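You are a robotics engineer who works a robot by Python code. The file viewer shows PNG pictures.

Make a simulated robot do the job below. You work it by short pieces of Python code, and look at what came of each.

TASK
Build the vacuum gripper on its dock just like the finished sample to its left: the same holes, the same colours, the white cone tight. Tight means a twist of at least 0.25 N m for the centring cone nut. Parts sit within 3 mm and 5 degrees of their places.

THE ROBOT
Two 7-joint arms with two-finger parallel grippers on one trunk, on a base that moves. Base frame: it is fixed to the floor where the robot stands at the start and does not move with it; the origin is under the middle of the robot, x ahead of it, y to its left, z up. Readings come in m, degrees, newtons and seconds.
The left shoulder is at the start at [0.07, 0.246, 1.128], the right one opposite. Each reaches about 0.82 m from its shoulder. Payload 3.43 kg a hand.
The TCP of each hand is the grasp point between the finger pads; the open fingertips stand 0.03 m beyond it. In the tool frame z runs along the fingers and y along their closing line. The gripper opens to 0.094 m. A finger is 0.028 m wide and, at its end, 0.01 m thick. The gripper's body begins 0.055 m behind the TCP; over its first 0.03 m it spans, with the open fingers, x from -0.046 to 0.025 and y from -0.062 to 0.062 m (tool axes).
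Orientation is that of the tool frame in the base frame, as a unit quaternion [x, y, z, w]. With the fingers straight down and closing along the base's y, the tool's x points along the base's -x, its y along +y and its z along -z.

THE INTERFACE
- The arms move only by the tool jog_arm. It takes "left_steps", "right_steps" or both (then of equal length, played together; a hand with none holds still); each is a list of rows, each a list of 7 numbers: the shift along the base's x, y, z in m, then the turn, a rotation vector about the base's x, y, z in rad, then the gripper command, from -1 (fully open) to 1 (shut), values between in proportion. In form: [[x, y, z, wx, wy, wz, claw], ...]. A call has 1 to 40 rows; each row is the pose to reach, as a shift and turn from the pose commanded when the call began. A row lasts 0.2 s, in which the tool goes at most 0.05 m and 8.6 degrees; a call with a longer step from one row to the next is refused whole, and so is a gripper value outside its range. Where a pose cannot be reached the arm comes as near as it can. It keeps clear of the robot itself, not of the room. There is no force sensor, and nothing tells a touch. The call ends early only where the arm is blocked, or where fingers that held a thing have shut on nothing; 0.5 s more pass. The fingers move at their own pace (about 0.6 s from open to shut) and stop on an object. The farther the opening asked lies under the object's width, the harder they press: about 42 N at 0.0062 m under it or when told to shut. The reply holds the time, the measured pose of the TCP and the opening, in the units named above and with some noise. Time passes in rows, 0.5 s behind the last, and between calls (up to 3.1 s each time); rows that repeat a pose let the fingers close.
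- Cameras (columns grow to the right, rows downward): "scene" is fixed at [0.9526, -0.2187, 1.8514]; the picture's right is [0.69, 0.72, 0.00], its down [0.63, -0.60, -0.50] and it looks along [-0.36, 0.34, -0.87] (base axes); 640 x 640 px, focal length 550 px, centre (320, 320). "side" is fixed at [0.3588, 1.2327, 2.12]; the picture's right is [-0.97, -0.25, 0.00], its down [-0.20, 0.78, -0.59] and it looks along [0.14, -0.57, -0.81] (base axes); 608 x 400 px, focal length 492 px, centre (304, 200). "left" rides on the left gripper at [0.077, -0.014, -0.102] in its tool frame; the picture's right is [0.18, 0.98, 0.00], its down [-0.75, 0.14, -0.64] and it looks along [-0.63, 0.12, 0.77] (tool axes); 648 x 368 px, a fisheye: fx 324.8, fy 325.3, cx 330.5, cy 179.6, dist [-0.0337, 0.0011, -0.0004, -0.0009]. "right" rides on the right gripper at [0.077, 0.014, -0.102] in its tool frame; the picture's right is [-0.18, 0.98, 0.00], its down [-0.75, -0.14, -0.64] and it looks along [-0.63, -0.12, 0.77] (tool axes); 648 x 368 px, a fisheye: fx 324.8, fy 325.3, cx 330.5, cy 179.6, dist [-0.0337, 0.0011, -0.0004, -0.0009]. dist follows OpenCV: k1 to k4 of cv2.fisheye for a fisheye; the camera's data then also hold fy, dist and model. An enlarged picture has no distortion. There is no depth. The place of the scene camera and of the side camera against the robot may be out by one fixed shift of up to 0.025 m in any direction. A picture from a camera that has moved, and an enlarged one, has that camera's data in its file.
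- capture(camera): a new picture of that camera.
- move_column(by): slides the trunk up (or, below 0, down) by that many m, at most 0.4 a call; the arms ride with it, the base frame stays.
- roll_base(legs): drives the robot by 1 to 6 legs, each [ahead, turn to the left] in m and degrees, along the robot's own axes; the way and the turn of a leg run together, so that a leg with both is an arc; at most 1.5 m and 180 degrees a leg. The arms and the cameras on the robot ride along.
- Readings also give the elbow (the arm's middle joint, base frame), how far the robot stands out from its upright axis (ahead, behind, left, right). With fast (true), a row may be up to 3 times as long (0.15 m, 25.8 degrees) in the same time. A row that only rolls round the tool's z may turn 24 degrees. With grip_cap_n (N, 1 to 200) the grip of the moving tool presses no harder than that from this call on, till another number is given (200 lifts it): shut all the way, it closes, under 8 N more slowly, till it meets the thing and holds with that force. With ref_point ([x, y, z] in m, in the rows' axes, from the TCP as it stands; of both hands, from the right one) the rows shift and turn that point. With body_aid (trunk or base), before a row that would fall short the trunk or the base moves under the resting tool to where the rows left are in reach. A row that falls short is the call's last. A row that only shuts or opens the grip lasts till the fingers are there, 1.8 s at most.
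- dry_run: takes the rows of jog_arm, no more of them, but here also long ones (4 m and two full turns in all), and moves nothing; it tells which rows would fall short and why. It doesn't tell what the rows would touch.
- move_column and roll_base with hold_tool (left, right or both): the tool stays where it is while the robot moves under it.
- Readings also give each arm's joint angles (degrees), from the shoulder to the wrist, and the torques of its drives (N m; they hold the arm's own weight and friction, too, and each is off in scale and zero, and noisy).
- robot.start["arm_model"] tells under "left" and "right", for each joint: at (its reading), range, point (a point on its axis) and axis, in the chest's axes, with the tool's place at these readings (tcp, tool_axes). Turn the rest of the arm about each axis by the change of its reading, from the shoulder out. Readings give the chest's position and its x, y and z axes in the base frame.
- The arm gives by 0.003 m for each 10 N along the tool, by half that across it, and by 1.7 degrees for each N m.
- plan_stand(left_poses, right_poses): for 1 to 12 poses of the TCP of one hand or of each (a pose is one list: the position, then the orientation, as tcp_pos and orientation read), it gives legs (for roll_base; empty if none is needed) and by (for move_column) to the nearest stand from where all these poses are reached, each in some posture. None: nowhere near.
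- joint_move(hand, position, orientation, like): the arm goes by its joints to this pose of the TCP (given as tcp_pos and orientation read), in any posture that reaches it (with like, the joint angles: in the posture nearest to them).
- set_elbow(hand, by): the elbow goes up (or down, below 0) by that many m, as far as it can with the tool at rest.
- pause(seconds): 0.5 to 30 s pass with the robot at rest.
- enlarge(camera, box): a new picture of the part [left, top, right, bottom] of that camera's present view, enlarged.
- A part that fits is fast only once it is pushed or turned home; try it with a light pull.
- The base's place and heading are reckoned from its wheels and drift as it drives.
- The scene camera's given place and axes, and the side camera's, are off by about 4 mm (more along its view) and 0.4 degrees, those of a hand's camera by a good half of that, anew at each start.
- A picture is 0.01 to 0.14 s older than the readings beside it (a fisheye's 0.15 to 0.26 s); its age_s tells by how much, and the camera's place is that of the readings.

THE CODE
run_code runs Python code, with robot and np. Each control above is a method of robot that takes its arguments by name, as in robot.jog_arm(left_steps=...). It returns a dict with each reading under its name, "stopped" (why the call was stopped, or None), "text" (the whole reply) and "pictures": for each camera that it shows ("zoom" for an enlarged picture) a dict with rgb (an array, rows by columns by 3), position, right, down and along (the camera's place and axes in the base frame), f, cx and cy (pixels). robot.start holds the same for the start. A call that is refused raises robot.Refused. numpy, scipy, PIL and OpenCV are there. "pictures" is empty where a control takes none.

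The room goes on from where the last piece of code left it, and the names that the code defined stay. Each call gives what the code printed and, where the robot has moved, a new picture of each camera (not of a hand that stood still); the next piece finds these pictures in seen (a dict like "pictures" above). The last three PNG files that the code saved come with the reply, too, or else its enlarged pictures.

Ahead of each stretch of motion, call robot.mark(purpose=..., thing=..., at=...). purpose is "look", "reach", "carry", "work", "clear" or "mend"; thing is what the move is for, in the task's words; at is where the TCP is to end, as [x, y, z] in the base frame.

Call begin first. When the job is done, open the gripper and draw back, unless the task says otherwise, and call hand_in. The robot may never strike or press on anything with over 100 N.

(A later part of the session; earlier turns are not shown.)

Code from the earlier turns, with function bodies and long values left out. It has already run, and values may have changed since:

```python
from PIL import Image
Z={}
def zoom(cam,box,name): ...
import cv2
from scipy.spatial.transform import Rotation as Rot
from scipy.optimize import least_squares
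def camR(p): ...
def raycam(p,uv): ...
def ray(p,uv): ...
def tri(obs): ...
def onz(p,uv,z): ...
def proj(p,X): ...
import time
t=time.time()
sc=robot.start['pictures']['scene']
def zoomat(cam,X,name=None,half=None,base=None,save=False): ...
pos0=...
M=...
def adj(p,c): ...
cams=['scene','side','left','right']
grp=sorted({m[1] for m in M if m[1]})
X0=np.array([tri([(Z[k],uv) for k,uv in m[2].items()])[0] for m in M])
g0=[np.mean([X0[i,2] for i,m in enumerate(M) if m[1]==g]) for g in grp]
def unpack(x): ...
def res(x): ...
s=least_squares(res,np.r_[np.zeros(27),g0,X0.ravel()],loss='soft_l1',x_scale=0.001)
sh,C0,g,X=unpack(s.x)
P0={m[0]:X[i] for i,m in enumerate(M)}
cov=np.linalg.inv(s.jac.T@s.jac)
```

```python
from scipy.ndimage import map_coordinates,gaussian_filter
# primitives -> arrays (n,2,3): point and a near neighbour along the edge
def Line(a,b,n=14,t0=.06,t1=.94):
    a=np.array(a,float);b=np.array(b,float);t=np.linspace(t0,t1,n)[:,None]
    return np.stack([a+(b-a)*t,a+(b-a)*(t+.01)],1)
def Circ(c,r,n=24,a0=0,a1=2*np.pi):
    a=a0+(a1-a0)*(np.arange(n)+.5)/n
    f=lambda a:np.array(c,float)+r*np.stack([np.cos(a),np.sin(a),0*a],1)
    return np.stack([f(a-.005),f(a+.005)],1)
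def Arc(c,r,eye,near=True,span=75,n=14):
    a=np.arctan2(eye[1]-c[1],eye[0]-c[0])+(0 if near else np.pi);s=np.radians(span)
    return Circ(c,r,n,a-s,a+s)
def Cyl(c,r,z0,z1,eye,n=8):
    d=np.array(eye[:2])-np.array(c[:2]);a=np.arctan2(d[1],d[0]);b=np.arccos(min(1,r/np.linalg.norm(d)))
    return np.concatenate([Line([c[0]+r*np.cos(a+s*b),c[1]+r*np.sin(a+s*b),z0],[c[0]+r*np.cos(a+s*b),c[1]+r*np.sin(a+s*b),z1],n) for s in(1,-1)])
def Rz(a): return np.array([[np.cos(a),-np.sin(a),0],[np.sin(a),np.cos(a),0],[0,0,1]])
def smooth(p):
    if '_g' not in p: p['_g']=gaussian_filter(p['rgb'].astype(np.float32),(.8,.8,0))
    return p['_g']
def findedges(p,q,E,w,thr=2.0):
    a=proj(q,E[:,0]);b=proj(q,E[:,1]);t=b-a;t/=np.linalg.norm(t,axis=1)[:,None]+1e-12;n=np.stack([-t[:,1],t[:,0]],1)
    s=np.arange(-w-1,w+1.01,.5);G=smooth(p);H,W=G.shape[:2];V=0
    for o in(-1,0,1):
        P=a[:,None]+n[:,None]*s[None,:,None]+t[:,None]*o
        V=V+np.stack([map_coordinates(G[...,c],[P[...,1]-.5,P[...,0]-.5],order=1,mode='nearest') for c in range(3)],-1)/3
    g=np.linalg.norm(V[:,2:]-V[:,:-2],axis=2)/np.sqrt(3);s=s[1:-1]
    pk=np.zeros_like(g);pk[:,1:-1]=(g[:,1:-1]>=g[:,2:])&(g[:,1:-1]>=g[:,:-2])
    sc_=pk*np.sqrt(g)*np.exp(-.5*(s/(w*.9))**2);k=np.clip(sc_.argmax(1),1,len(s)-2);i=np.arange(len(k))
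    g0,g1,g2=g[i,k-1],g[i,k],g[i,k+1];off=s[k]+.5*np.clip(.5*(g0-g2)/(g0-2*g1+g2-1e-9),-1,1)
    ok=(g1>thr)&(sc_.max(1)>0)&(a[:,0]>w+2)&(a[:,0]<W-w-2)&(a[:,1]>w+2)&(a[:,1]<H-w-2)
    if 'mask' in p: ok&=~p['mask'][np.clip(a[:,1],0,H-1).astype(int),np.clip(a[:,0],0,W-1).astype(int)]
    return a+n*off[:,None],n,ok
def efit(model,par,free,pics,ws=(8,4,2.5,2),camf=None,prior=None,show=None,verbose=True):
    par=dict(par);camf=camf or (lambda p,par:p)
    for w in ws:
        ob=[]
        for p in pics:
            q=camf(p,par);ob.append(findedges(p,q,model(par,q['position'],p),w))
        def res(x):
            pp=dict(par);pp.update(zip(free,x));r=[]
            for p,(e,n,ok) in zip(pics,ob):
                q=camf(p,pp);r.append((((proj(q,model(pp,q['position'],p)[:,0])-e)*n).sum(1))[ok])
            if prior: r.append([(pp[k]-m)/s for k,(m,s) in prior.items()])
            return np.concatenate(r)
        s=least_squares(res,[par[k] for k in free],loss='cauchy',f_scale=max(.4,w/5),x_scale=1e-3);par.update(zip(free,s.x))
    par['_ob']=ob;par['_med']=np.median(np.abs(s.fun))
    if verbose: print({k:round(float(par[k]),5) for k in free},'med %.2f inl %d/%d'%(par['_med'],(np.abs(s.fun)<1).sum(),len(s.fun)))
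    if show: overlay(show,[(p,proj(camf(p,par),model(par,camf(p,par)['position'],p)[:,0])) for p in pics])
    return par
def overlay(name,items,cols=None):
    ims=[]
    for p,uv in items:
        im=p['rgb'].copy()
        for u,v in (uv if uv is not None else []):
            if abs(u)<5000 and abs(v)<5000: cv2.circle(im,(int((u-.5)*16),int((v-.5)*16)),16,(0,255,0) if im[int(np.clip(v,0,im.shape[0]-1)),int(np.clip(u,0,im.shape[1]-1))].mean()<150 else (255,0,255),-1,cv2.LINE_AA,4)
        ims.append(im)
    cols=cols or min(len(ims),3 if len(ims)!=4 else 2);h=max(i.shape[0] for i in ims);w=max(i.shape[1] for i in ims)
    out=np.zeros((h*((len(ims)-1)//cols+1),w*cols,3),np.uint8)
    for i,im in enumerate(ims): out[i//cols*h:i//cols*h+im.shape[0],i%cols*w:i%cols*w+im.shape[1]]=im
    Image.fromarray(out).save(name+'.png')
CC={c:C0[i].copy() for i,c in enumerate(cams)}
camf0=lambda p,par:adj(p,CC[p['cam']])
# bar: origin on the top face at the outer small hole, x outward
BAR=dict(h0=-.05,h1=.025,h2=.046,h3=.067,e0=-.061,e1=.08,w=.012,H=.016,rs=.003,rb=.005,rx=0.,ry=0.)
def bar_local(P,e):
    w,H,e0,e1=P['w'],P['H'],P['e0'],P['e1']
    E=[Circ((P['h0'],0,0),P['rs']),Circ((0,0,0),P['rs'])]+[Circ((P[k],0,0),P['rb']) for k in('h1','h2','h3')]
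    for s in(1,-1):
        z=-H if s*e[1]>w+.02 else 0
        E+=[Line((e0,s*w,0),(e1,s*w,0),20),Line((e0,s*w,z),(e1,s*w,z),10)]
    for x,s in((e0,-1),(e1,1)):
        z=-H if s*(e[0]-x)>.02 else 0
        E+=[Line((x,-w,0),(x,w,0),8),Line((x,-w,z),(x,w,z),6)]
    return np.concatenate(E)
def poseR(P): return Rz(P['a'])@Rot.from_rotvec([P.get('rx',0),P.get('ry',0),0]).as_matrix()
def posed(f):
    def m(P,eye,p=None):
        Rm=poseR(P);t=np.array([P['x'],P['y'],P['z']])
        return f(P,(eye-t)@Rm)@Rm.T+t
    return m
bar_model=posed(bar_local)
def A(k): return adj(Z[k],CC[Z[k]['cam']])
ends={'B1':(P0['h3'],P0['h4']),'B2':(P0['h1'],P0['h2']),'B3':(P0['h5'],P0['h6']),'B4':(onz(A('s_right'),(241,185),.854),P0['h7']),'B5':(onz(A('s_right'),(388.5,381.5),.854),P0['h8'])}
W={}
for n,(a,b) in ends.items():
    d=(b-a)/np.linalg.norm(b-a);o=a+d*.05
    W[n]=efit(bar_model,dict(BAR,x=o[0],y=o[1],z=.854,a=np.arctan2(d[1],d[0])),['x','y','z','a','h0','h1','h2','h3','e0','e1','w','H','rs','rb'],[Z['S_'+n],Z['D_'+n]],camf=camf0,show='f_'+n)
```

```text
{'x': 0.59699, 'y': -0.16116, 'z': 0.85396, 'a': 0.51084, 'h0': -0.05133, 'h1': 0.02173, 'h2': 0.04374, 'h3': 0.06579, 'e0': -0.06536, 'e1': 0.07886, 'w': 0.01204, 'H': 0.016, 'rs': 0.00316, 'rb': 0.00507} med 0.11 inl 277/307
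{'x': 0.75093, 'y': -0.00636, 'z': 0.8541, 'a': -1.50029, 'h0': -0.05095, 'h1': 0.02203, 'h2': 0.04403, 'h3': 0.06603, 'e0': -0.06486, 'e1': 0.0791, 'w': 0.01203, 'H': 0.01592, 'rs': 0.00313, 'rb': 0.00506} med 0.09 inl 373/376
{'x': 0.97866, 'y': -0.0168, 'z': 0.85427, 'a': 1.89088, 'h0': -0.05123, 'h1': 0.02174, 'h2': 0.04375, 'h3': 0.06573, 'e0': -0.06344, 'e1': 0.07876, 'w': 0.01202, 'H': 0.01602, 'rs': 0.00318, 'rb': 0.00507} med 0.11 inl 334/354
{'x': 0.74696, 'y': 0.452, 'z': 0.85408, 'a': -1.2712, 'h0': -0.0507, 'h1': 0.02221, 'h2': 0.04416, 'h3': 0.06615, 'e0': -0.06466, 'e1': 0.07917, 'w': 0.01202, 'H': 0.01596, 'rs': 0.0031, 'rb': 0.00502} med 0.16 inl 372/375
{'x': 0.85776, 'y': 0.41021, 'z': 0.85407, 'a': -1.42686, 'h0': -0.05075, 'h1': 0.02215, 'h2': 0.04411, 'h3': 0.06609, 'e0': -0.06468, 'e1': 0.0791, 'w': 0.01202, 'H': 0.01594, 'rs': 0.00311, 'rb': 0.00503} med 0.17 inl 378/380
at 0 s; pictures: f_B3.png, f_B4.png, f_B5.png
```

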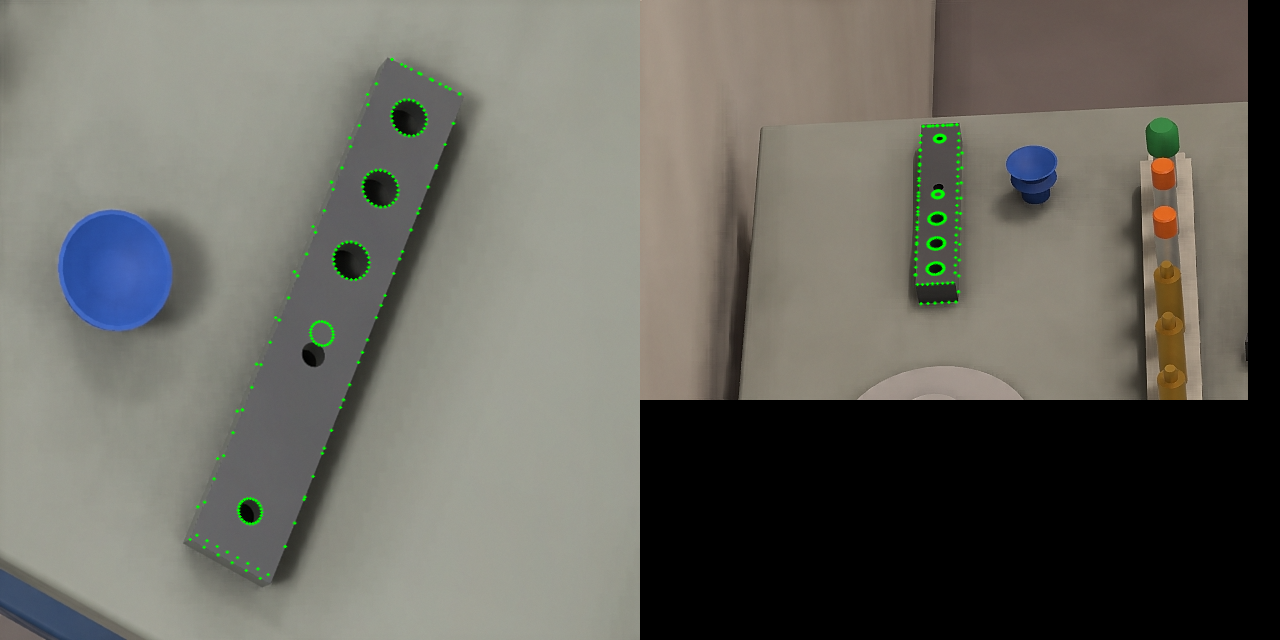

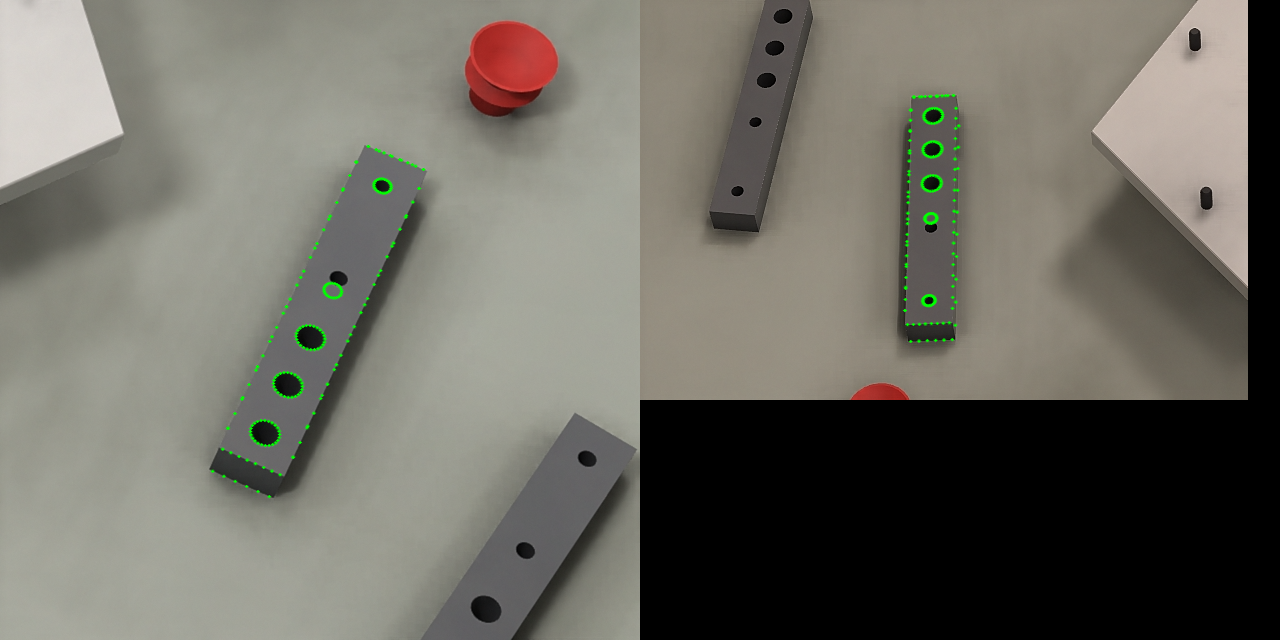

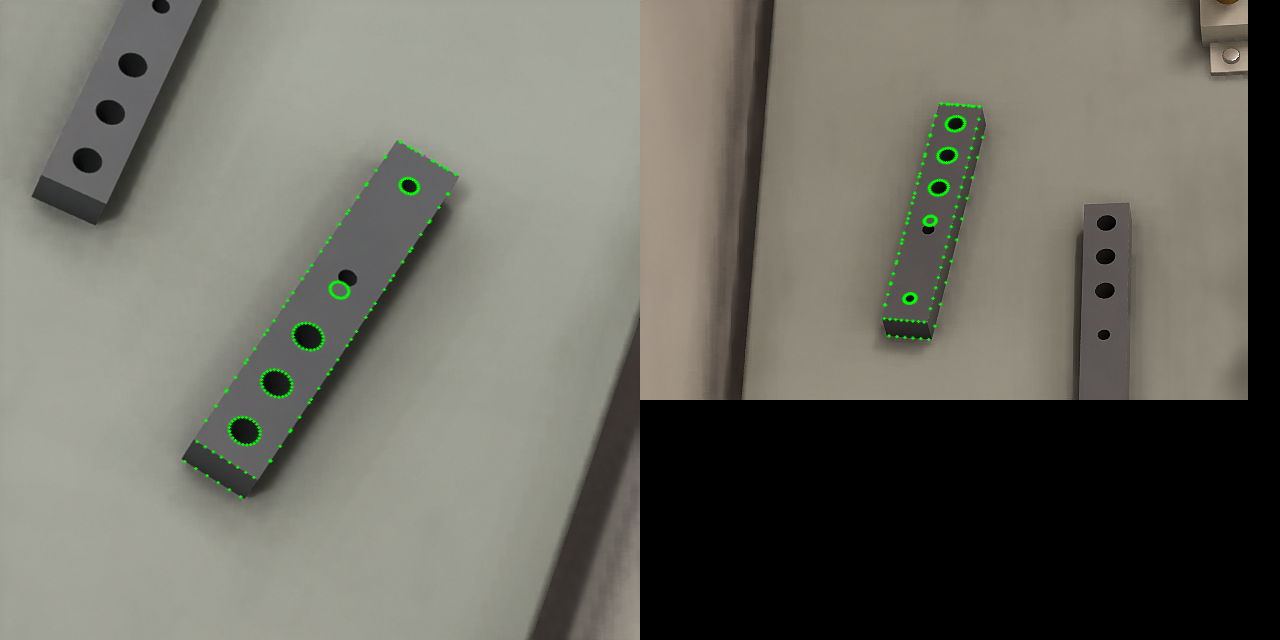

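```python
BAR.update(h0=-.045,h1=.028,h2=.05,h3=.072,e0=-.059,e1=.085,rs=.0031,rb=.00505)
for n in ends:
    w=W[n];W[n]=efit(bar_model,dict(BAR,x=w['x']-.006*np.cos(w['a']),y=w['y']-.006*np.sin(w['a']),z=.854,a=w['a']),['x','y','z','a'],[Z['S_'+n],Z['D_'+n]],camf=camf0)
DOCK=dict(r0=.04,r1=.085,rp=.0027,hp=.011,R=.125,rst=.004,hst=.048,rx=0.,ry=0.,rt=.002,rstt=.003)
def dock_local(P,e,skip=(),plate=True,stud=True):
    E=[]
    for i in range(5):
        a=i*2*np.pi/5;d=np.array([np.cos(a),np.sin(a),0])
        if i not in skip:
          for r in(P['r0'],P['r1']):
            c=d*r;E+=[Cyl(c,P['rp'],.001,P['hp']-.002,e,5),Arc(c,P['rp'],e,True,70,8),Arc(c+[0,0,P['hp']],P['rt'],e,False,30,4)]
        v=lambda b:np.array([np.cos(b),np.sin(b),0])*P['R']
        if plate: E.append(Line(v(a-np.pi/5),v(a+np.pi/5),24))
    if stud: E+=[Cyl((0,0),P['rst'],.002,.03,e,8),Arc((0,0,0),P['rst'],e,True,70,8),Circ((0,0,P['hst']),P['rstt'],10)]
    return np.concatenate(E)
dock_model=posed(dock_local)
zoomat('scene',(.55,.3755,.91),'S_dock',half=60);zoomat('side',(.55,.3755,.91),'D_dock')
W['dock']=efit(dock_model,dict(DOCK,x=.5502,y=.3756,z=.9073,a=np.radians(90.5-36)),['x','y','z','a','r0','r1','rp','hp','R','rst','hst','rstt'],[Z['S_dock'],Z['D_dock'],Z['l_dock']],camf=camf0,ws=(5,3,2,2),show='f_dock')
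zoomat('left',(.55,.3755,.93),'L_stud',half=20,save=True)
zoomat('scene',(.55,.3755,.93),'S_stud',half=24,save=True)
```

```text
{'x': 0.59155, 'y': -0.16423, 'z': 0.85398, 'a': 0.51083} med 0.22 inl 330/345
{'x': 0.75051, 'y': -0.00043, 'z': 0.85412, 'a': -1.50025} med 0.12 inl 412/412
{'x': 0.98062, 'y': -0.02274, 'z': 0.85424, 'a': 1.89068} med 0.15 inl 400/403
{'x': 0.74525, 'y': 0.45752, 'z': 0.85409, 'a': -1.27125} med 0.20 inl 410/411
{'x': 0.85692, 'y': 0.41597, 'z': 0.85407, 'a': -1.42682} med 0.20 inl 416/416
{'x': 0.55029, 'y': 0.37562, 'z': 0.90797, 'a': 0.95029, 'r0': 0.03997, 'r1': 0.08495, 'rp': 0.00283, 'hp': 0.01303, 'R': 0.1243, 'rst': 0.00379, 'hst': 0.04838, 'rstt': 0.00297} med 0.22 inl 1080/1101
at 0 s; pictures: f_dock.png, L_stud.png, S_stud.png
```

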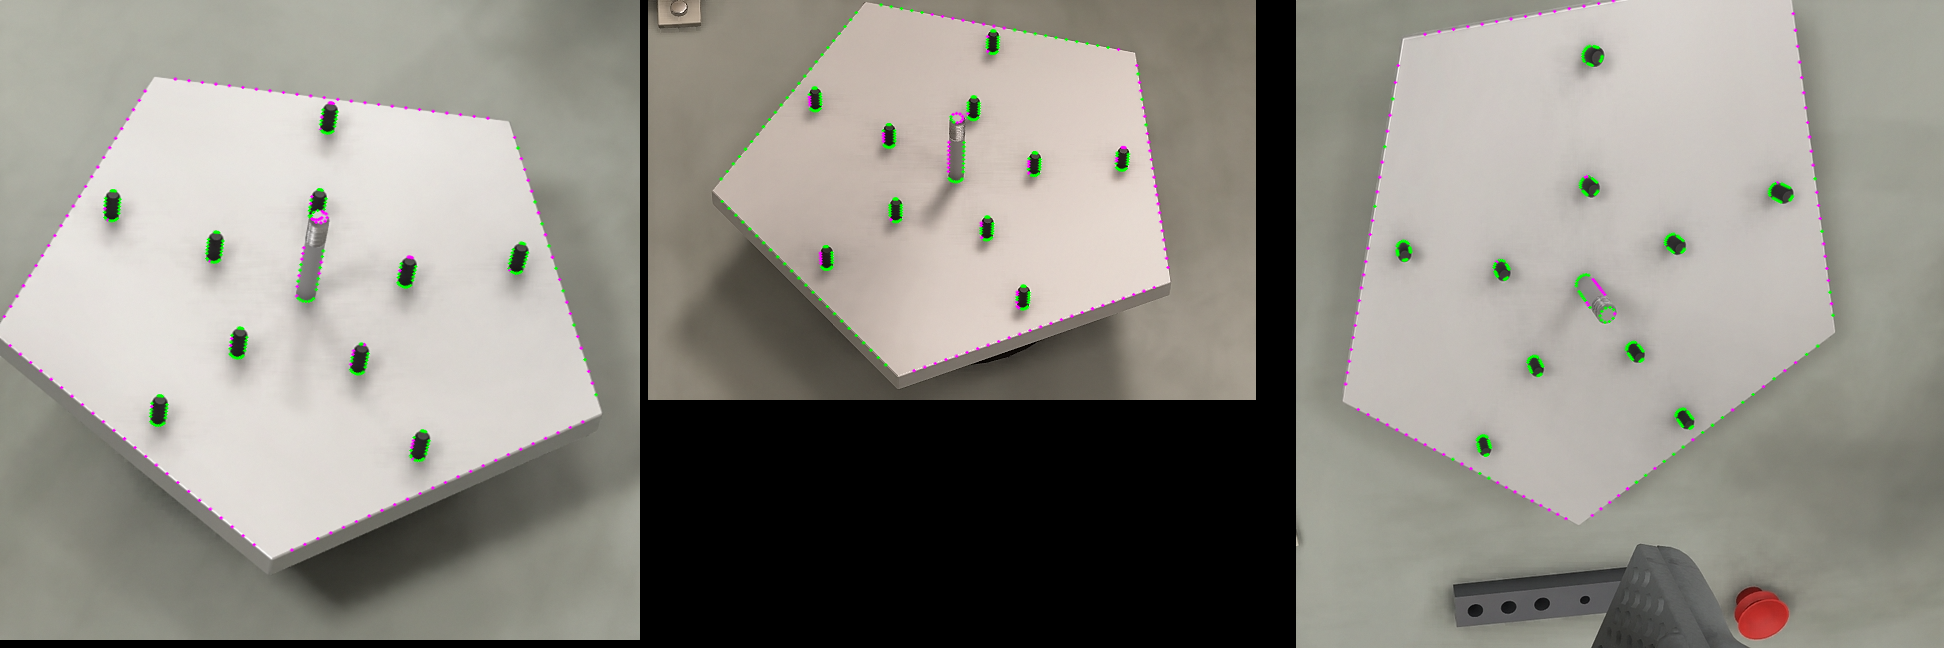

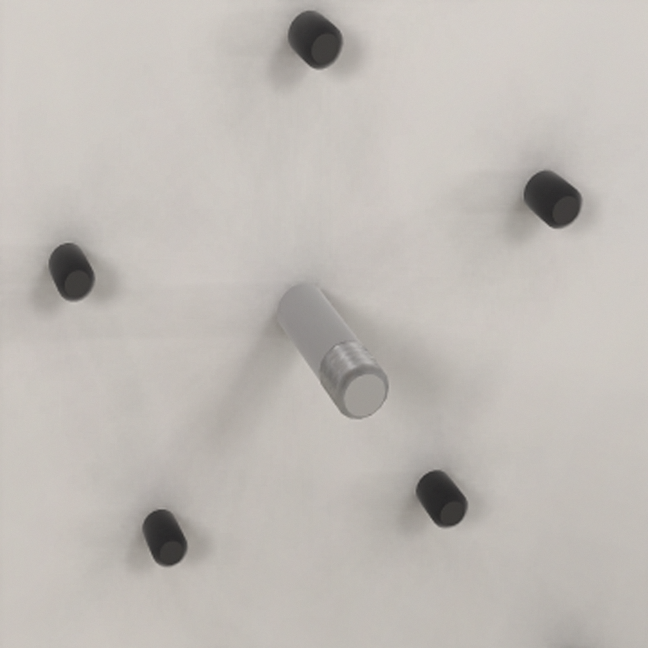

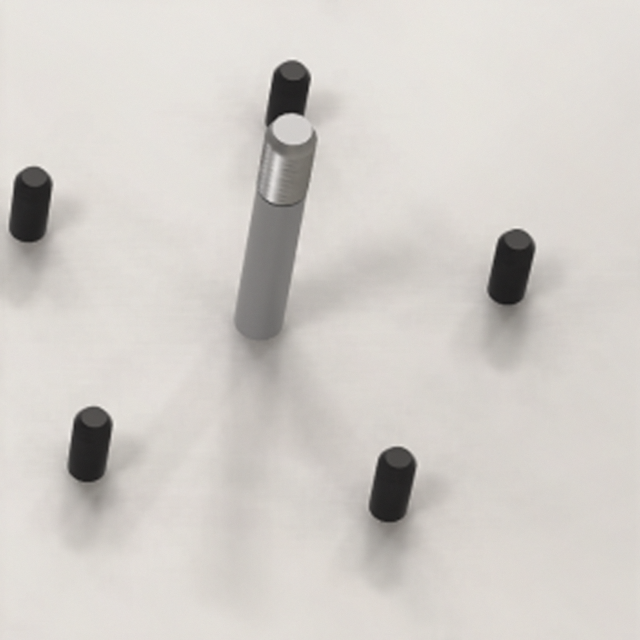

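```python
DOCK.update(rp=.0029,hp=.013,R=.1243,rst=.0039,hst=.0484,rstt=.003,rt=.0018)
DISC=dict(R=.0575,t=.006,rh=.02,hh=.022,rho=.0042,rx=0.,ry=0.,a=0.)
def disc_local(P,e):
    return np.concatenate([Circ((0,0,P['t']),P['R'],72),Arc((0,0,0),P['R'],e,True,60,20),Circ((0,0,P['hh']),P['rh'],36),Arc((0,0,P['t']),P['rh'],e,True,70,14),Circ((0,0,P['hh']),P['rho'],24)])
disc_model=posed(disc_local)
W['disc']=efit(disc_model,dict(DISC,x=.9158,y=.1689,z=.838),['x','y','R','t','rh','hh','rho'],[Z['S_disc'],Z['D_disc']],camf=camf0,ws=(10,6,3,2),show='f_disc')
CUP=dict(R=.0175,h=.0256,rx=0.,ry=0.,a=0.)
rim_model=posed(lambda P,e:Circ((0,0,P['h']),P['R'],48))
for n in['blue1','red1','yellow','blue2','red2']:
    W[n]=efit(rim_model,dict(CUP,x=P0[n][0],y=P0[n][1],z=.838),['x','y','R','h'],[Z['S_'+n],Z['D_'+n]],camf=camf0,ws=(6,3,2))
a=[zoomat('left',(.358,.722,.975),'L_scup',half=24),zoomat('scene',(.34,.715,.97),'S_scup',half=25),zoomat('side',(.6246,.1338,.86),'D_cone2',half=22),zoomat('right',(.6246,.1338,.86),'R_cone',half=22),zoomat('left',(.6246,.1338,.86),'L_cone',half=22),zoomat('left',(.76,.19,.88),'L_stem',half=32)]
overlay('m1',[(p,None) for p in a])
a=[zoomat('side',(.825,-.01,.89),'D_pins',half=30),zoomat('scene',(.825,-.01,.89),'S_pins',half=40),zoomat('side',(.755,.2,.88),'D_stems',half=30),zoomat('scene',(.76,.19,.89),'S_stems',half=32)]
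overlay('m2',[(p,None) for p in a])
```

```text
{'x': 0.91565, 'y': 0.16907, 'R': 0.05794, 't': 0.00623, 'rh': 0.01998, 'hh': 0.0223, 'rho': 0.00421} med 0.13 inl 330/330
{'x': 0.55685, 'y': -0.02859, 'R': 0.01598, 'h': 0.02602} med 0.16 inl 96/96
{'x': 0.63191, 'y': 0.05755, 'R': 0.01597, 'h': 0.02603} med 0.10 inl 95/96
{'x': 0.7788, 'y': -0.13353, 'R': 0.01605, 'h': 0.0261} med 0.08 inl 96/96
{'x': 0.92682, 'y': -0.04778, 'R': 0.016, 'h': 0.02609} med 0.09 inl 94/96
{'x': 0.73281, 'y': 0.57378, 'R': 0.01593, 'h': 0.02582} med 0.20 inl 95/95
at 0 s; pictures: f_disc.png, m1.png, m2.png
```

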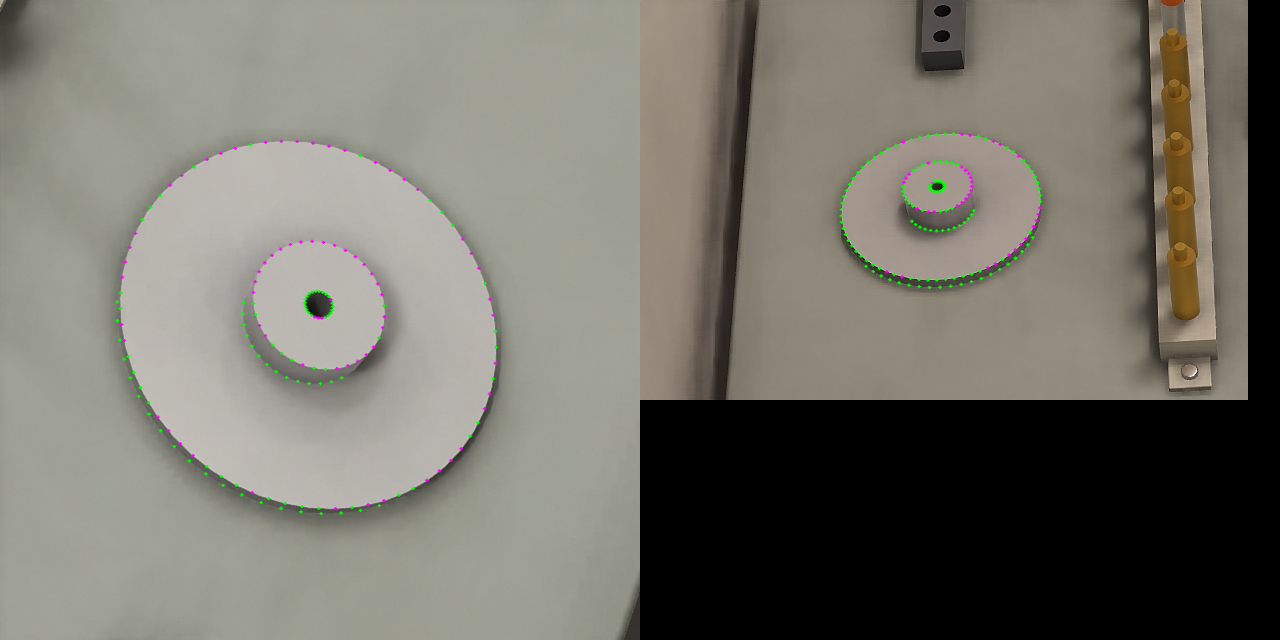

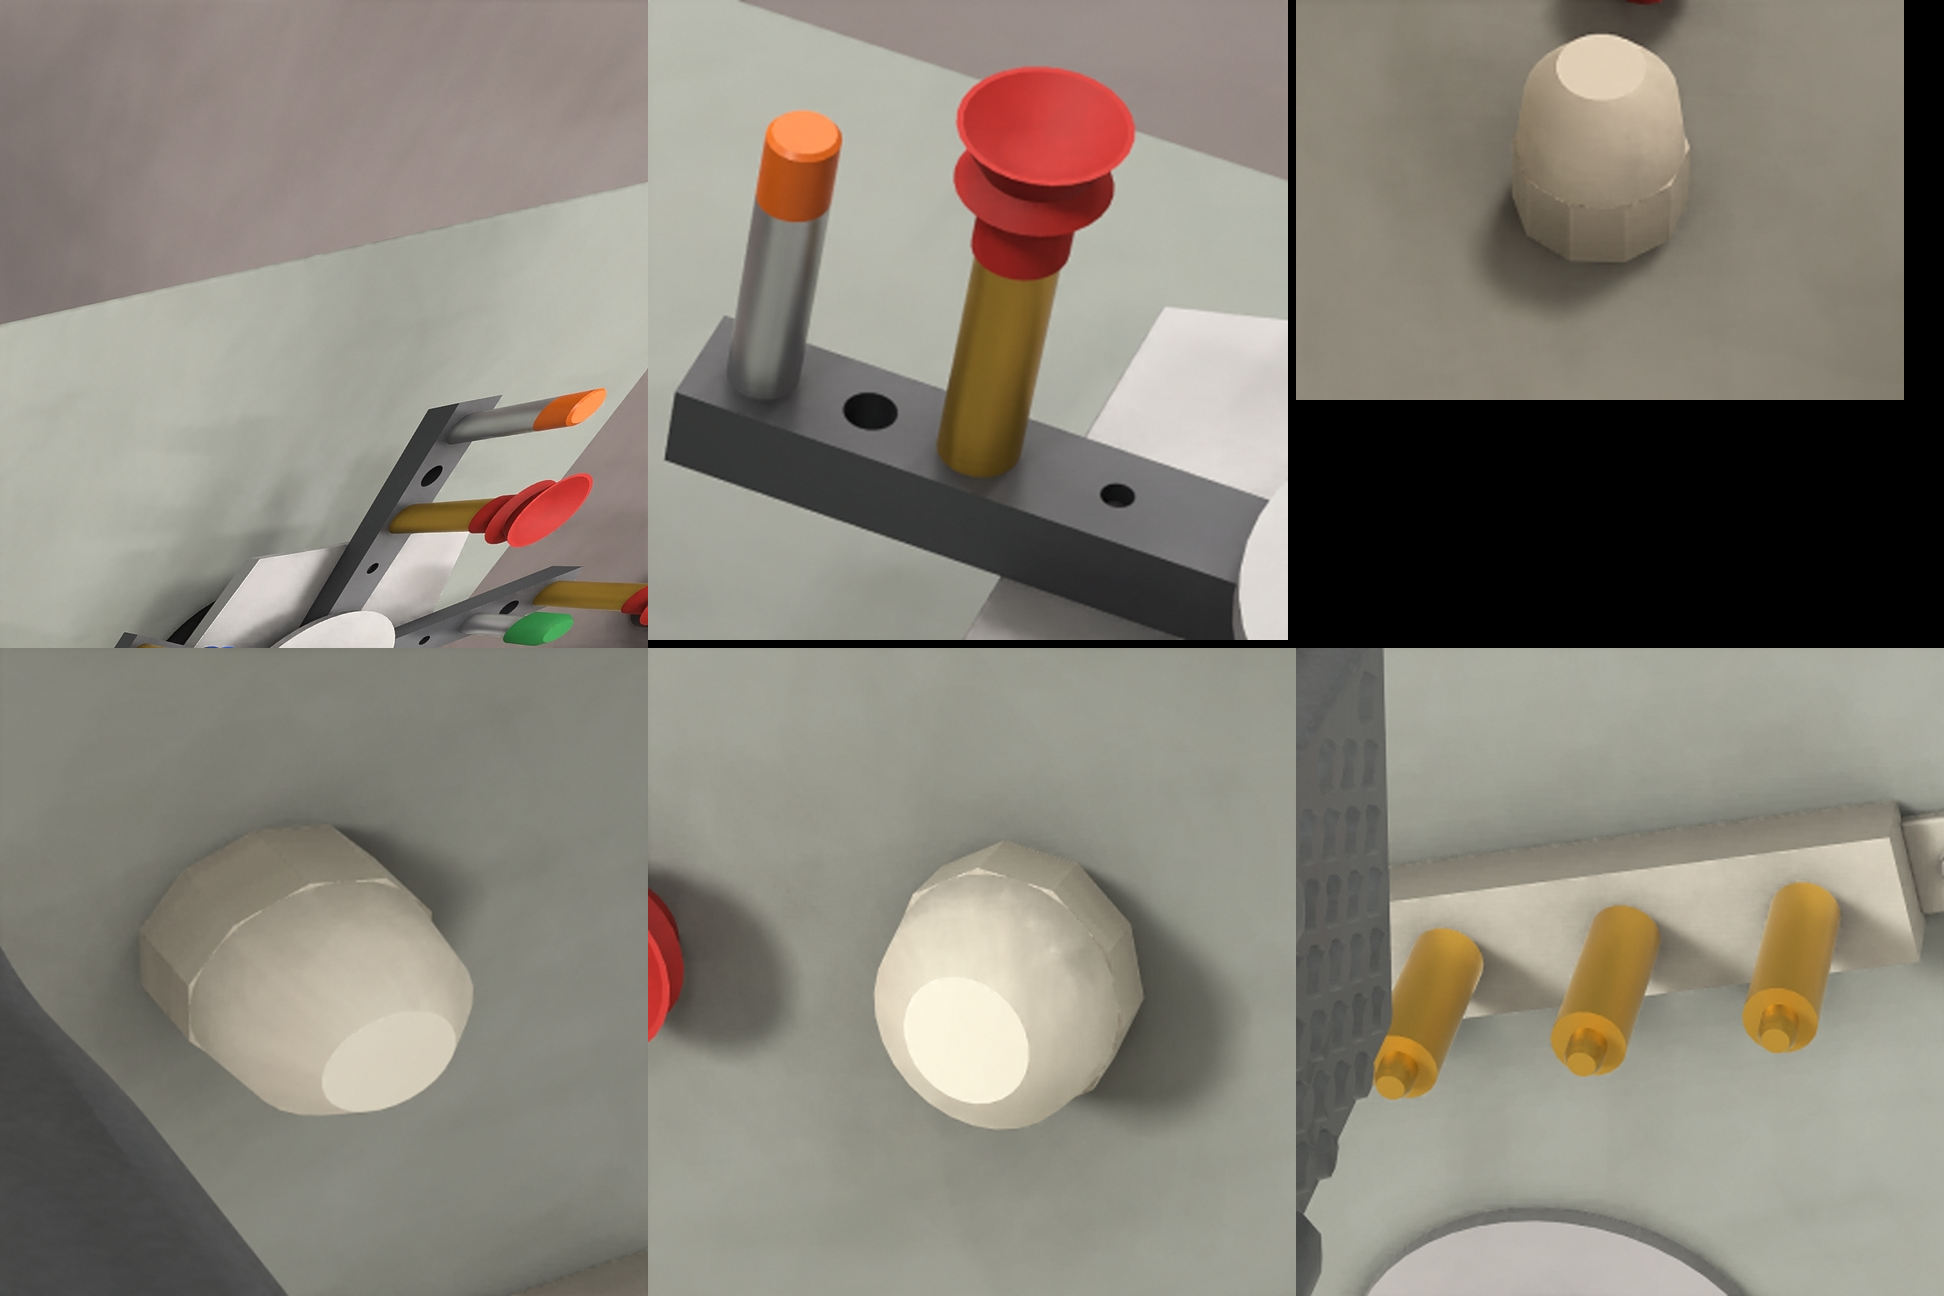

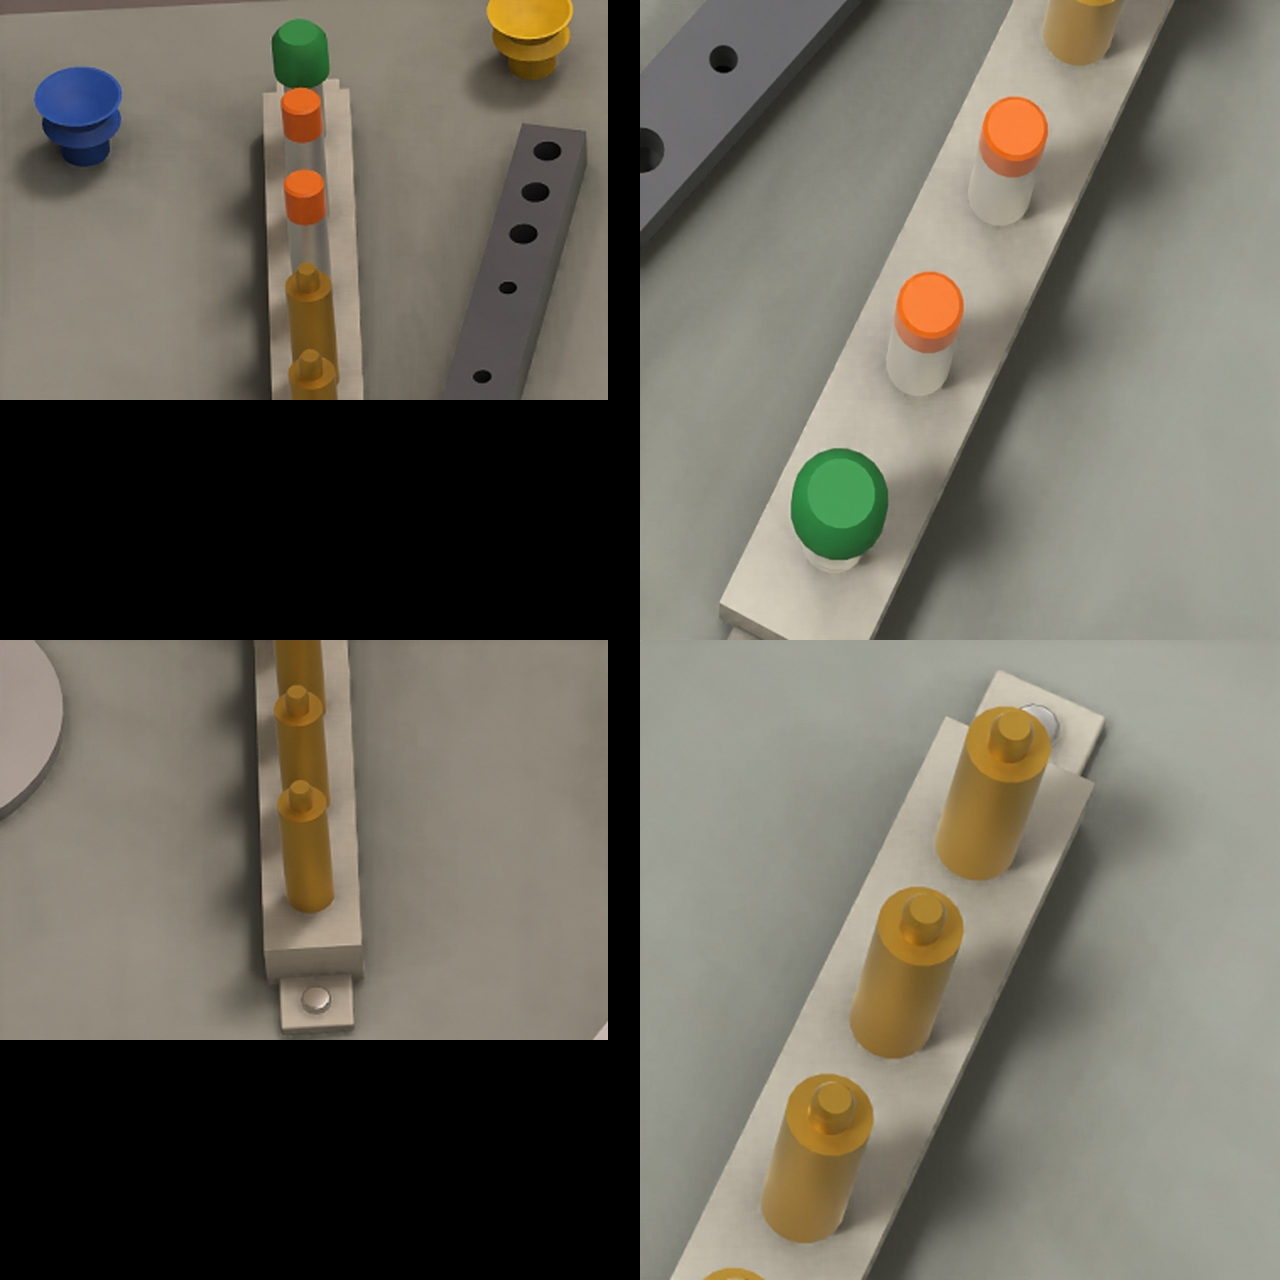

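```python
DISC.update(R=.058)
STEM=dict(r=.008,h=.045,rt=.003,ht=.053,rsp=.004,rx=0.,ry=0.,a=0.)
def stem_local(P,e):
    return np.concatenate([Cyl((0,0),P['r'],0,P['h'],e,14),Arc((0,0,0),P['r'],e,True,75,14),Arc((0,0,P['h']),P['r'],e,True,135,30),Circ((0,0,P['ht']),P['rt'],16),Cyl((0,0),P['rsp'],P['h'],P['ht']-.002,e,4)])
stem_model=posed(stem_local)
u=(P0['st5']-P0['st1'])/4
for i in range(5):
    c=P0['st1']+u*i
    pics=[Z['S_rackB'],Z['D_rackB'],Z['S_rackA']]+([Z['L_stem'],Z['S_stems'],Z['D_stems']] if i>2 else [])
    W['st%d'%(i+1)]=efit(stem_model,dict(STEM,x=c[0],y=c[1],z=.856),['x','y','z']+(['r','h','rt','ht','rsp'] if i>2 else []),pics,camf=camf0,ws=(4,3,2),show='f_stem' if i==4 else None)
PIN=dict(r=.007,h=.053,rt=.006,hc=.04,rx=0.,ry=0.,a=0.)
pin_model=posed(lambda P,e:np.concatenate([Cyl((0,0),P['r'],0,P['h']-.001,e,16),Arc((0,0,0),P['r'],e,True,75,14),Arc((0,0,P['hc']),P['r'],e,True,75,14),Circ((0,0,P['h']),P['rt'],20)]))
for n in('or1','or2'): W[n]=efit(pin_model,dict(PIN,x=P0[n][0],y=P0[n][1],z=.856),['x','y','r','h','rt','hc'],[Z['S_pins'],Z['D_pins']],camf=camf0,ws=(5,3,2))
GRN=dict(r=.007,h=.047,rt=.007,hc=.031,R=.01,h2=.043,rx=0.,ry=0.,a=0.)
grn_model=posed(lambda P,e:np.concatenate([Cyl((0,0),P['r'],0,P['hc']-.012,e,8),Arc((0,0,0),P['r'],e,True,75,14),Cyl((0,0),P['R'],P['hc'],P['h2'],e,8),Arc((0,0,P['hc']),P['R'],e,True,75,14),Circ((0,0,P['h']),P['rt'],20)]))
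W['green']=efit(grn_model,dict(GRN,x=P0['green'][0],y=P0['green'][1],z=.856),['x','y','r','h','rt','hc','R'],[Z['S_pins'],Z['D_pins']],camf=camf0,ws=(6,3,2),show='f_green')
CONE=dict(R=.0231,h1=.018,h=.0485,rt=.011,rx=0.,ry=0.,a=0.)
def cone_local(P,e,N=10):
    E=[Circ((0,0,P['h']),P['rt'],40)];ae=np.arctan2(e[1],e[0]);k0=int(np.round(ae/(2*np.pi/N)))
    v=lambda b,z:np.array([P['R']*np.cos(b),P['R']*np.sin(b),z])
    for k in(k0-1,k0,k0+1):
        b=k*2*np.pi/N;E+=[Line(v(b-np.pi/N,0),v(b+np.pi/N,0),10),Line(v(b-np.pi/N,P['h1']),v(b+np.pi/N,P['h1']),6)]
    for k in(k0-1.5,k0-.5,k0+.5,k0+1.5): E.append(Line(v(k*2*np.pi/N,0),v(k*2*np.pi/N,P['h1']),6))
    return np.concatenate(E)
cone_model=posed(cone_local)
W['cone']=efit(cone_model,dict(CONE,x=.6246,y=.1338,z=.838,a=np.radians(100)),['x','y','a','R','h1','h','rt'],[Z['D_cone2'],Z['L_cone'],Z['R_cone'],Z['S_cone']],camf=camf0,ws=(8,5,3,2),show='f_cone')
```

```text
{'x': 0.8028, 'y': 0.06166, 'z': 0.85621} med 0.27 inl 237/259
{'x': 0.7895, 'y': 0.10149, 'z': 0.85625} med 0.25 inl 193/229
{'x': 0.7762, 'y': 0.1413, 'z': 0.8562} med 0.31 inl 165/186
{'x': 0.76292, 'y': 0.18095, 'z': 0.85621, 'r': 0.00789, 'h': 0.04504, 'rt': 0.00294, 'ht': 0.05309, 'rsp': 0.00388} med 0.35 inl 390/459
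{'x': 0.74961, 'y': 0.22079, 'z': 0.85615, 'r': 0.00789, 'h': 0.04504, 'rt': 0.00295, 'ht': 0.05312, 'rsp': 0.00391} med 0.30 inl 426/471
{'x': 0.82938, 'y': -0.01803, 'r': 0.00694, 'h': 0.05322, 'rt': 0.00694, 'hc': 0.0402} med 0.20 inl 129/142
{'x': 0.81608, 'y': 0.02178, 'r': 0.00692, 'h': 0.05324, 'rt': 0.00694, 'hc': 0.0402} med 0.18 inl 134/141
{'x': 0.84266, 'y': -0.05781, 'r': 0.00701, 'h': 0.04817, 'rt': 0.00695, 'hc': 0.03031, 'R': 0.00999} med 0.14 inl 122/130
{'x': 0.62464, 'y': 0.13322, 'a': 1.77901, 'R': 0.0219, 'h1': 0.01991, 'h': 0.04845, 'rt': 0.01098} med 0.36 inl 273/315
at 0 s; pictures: f_stem.png, f_green.png, f_cone.png
```

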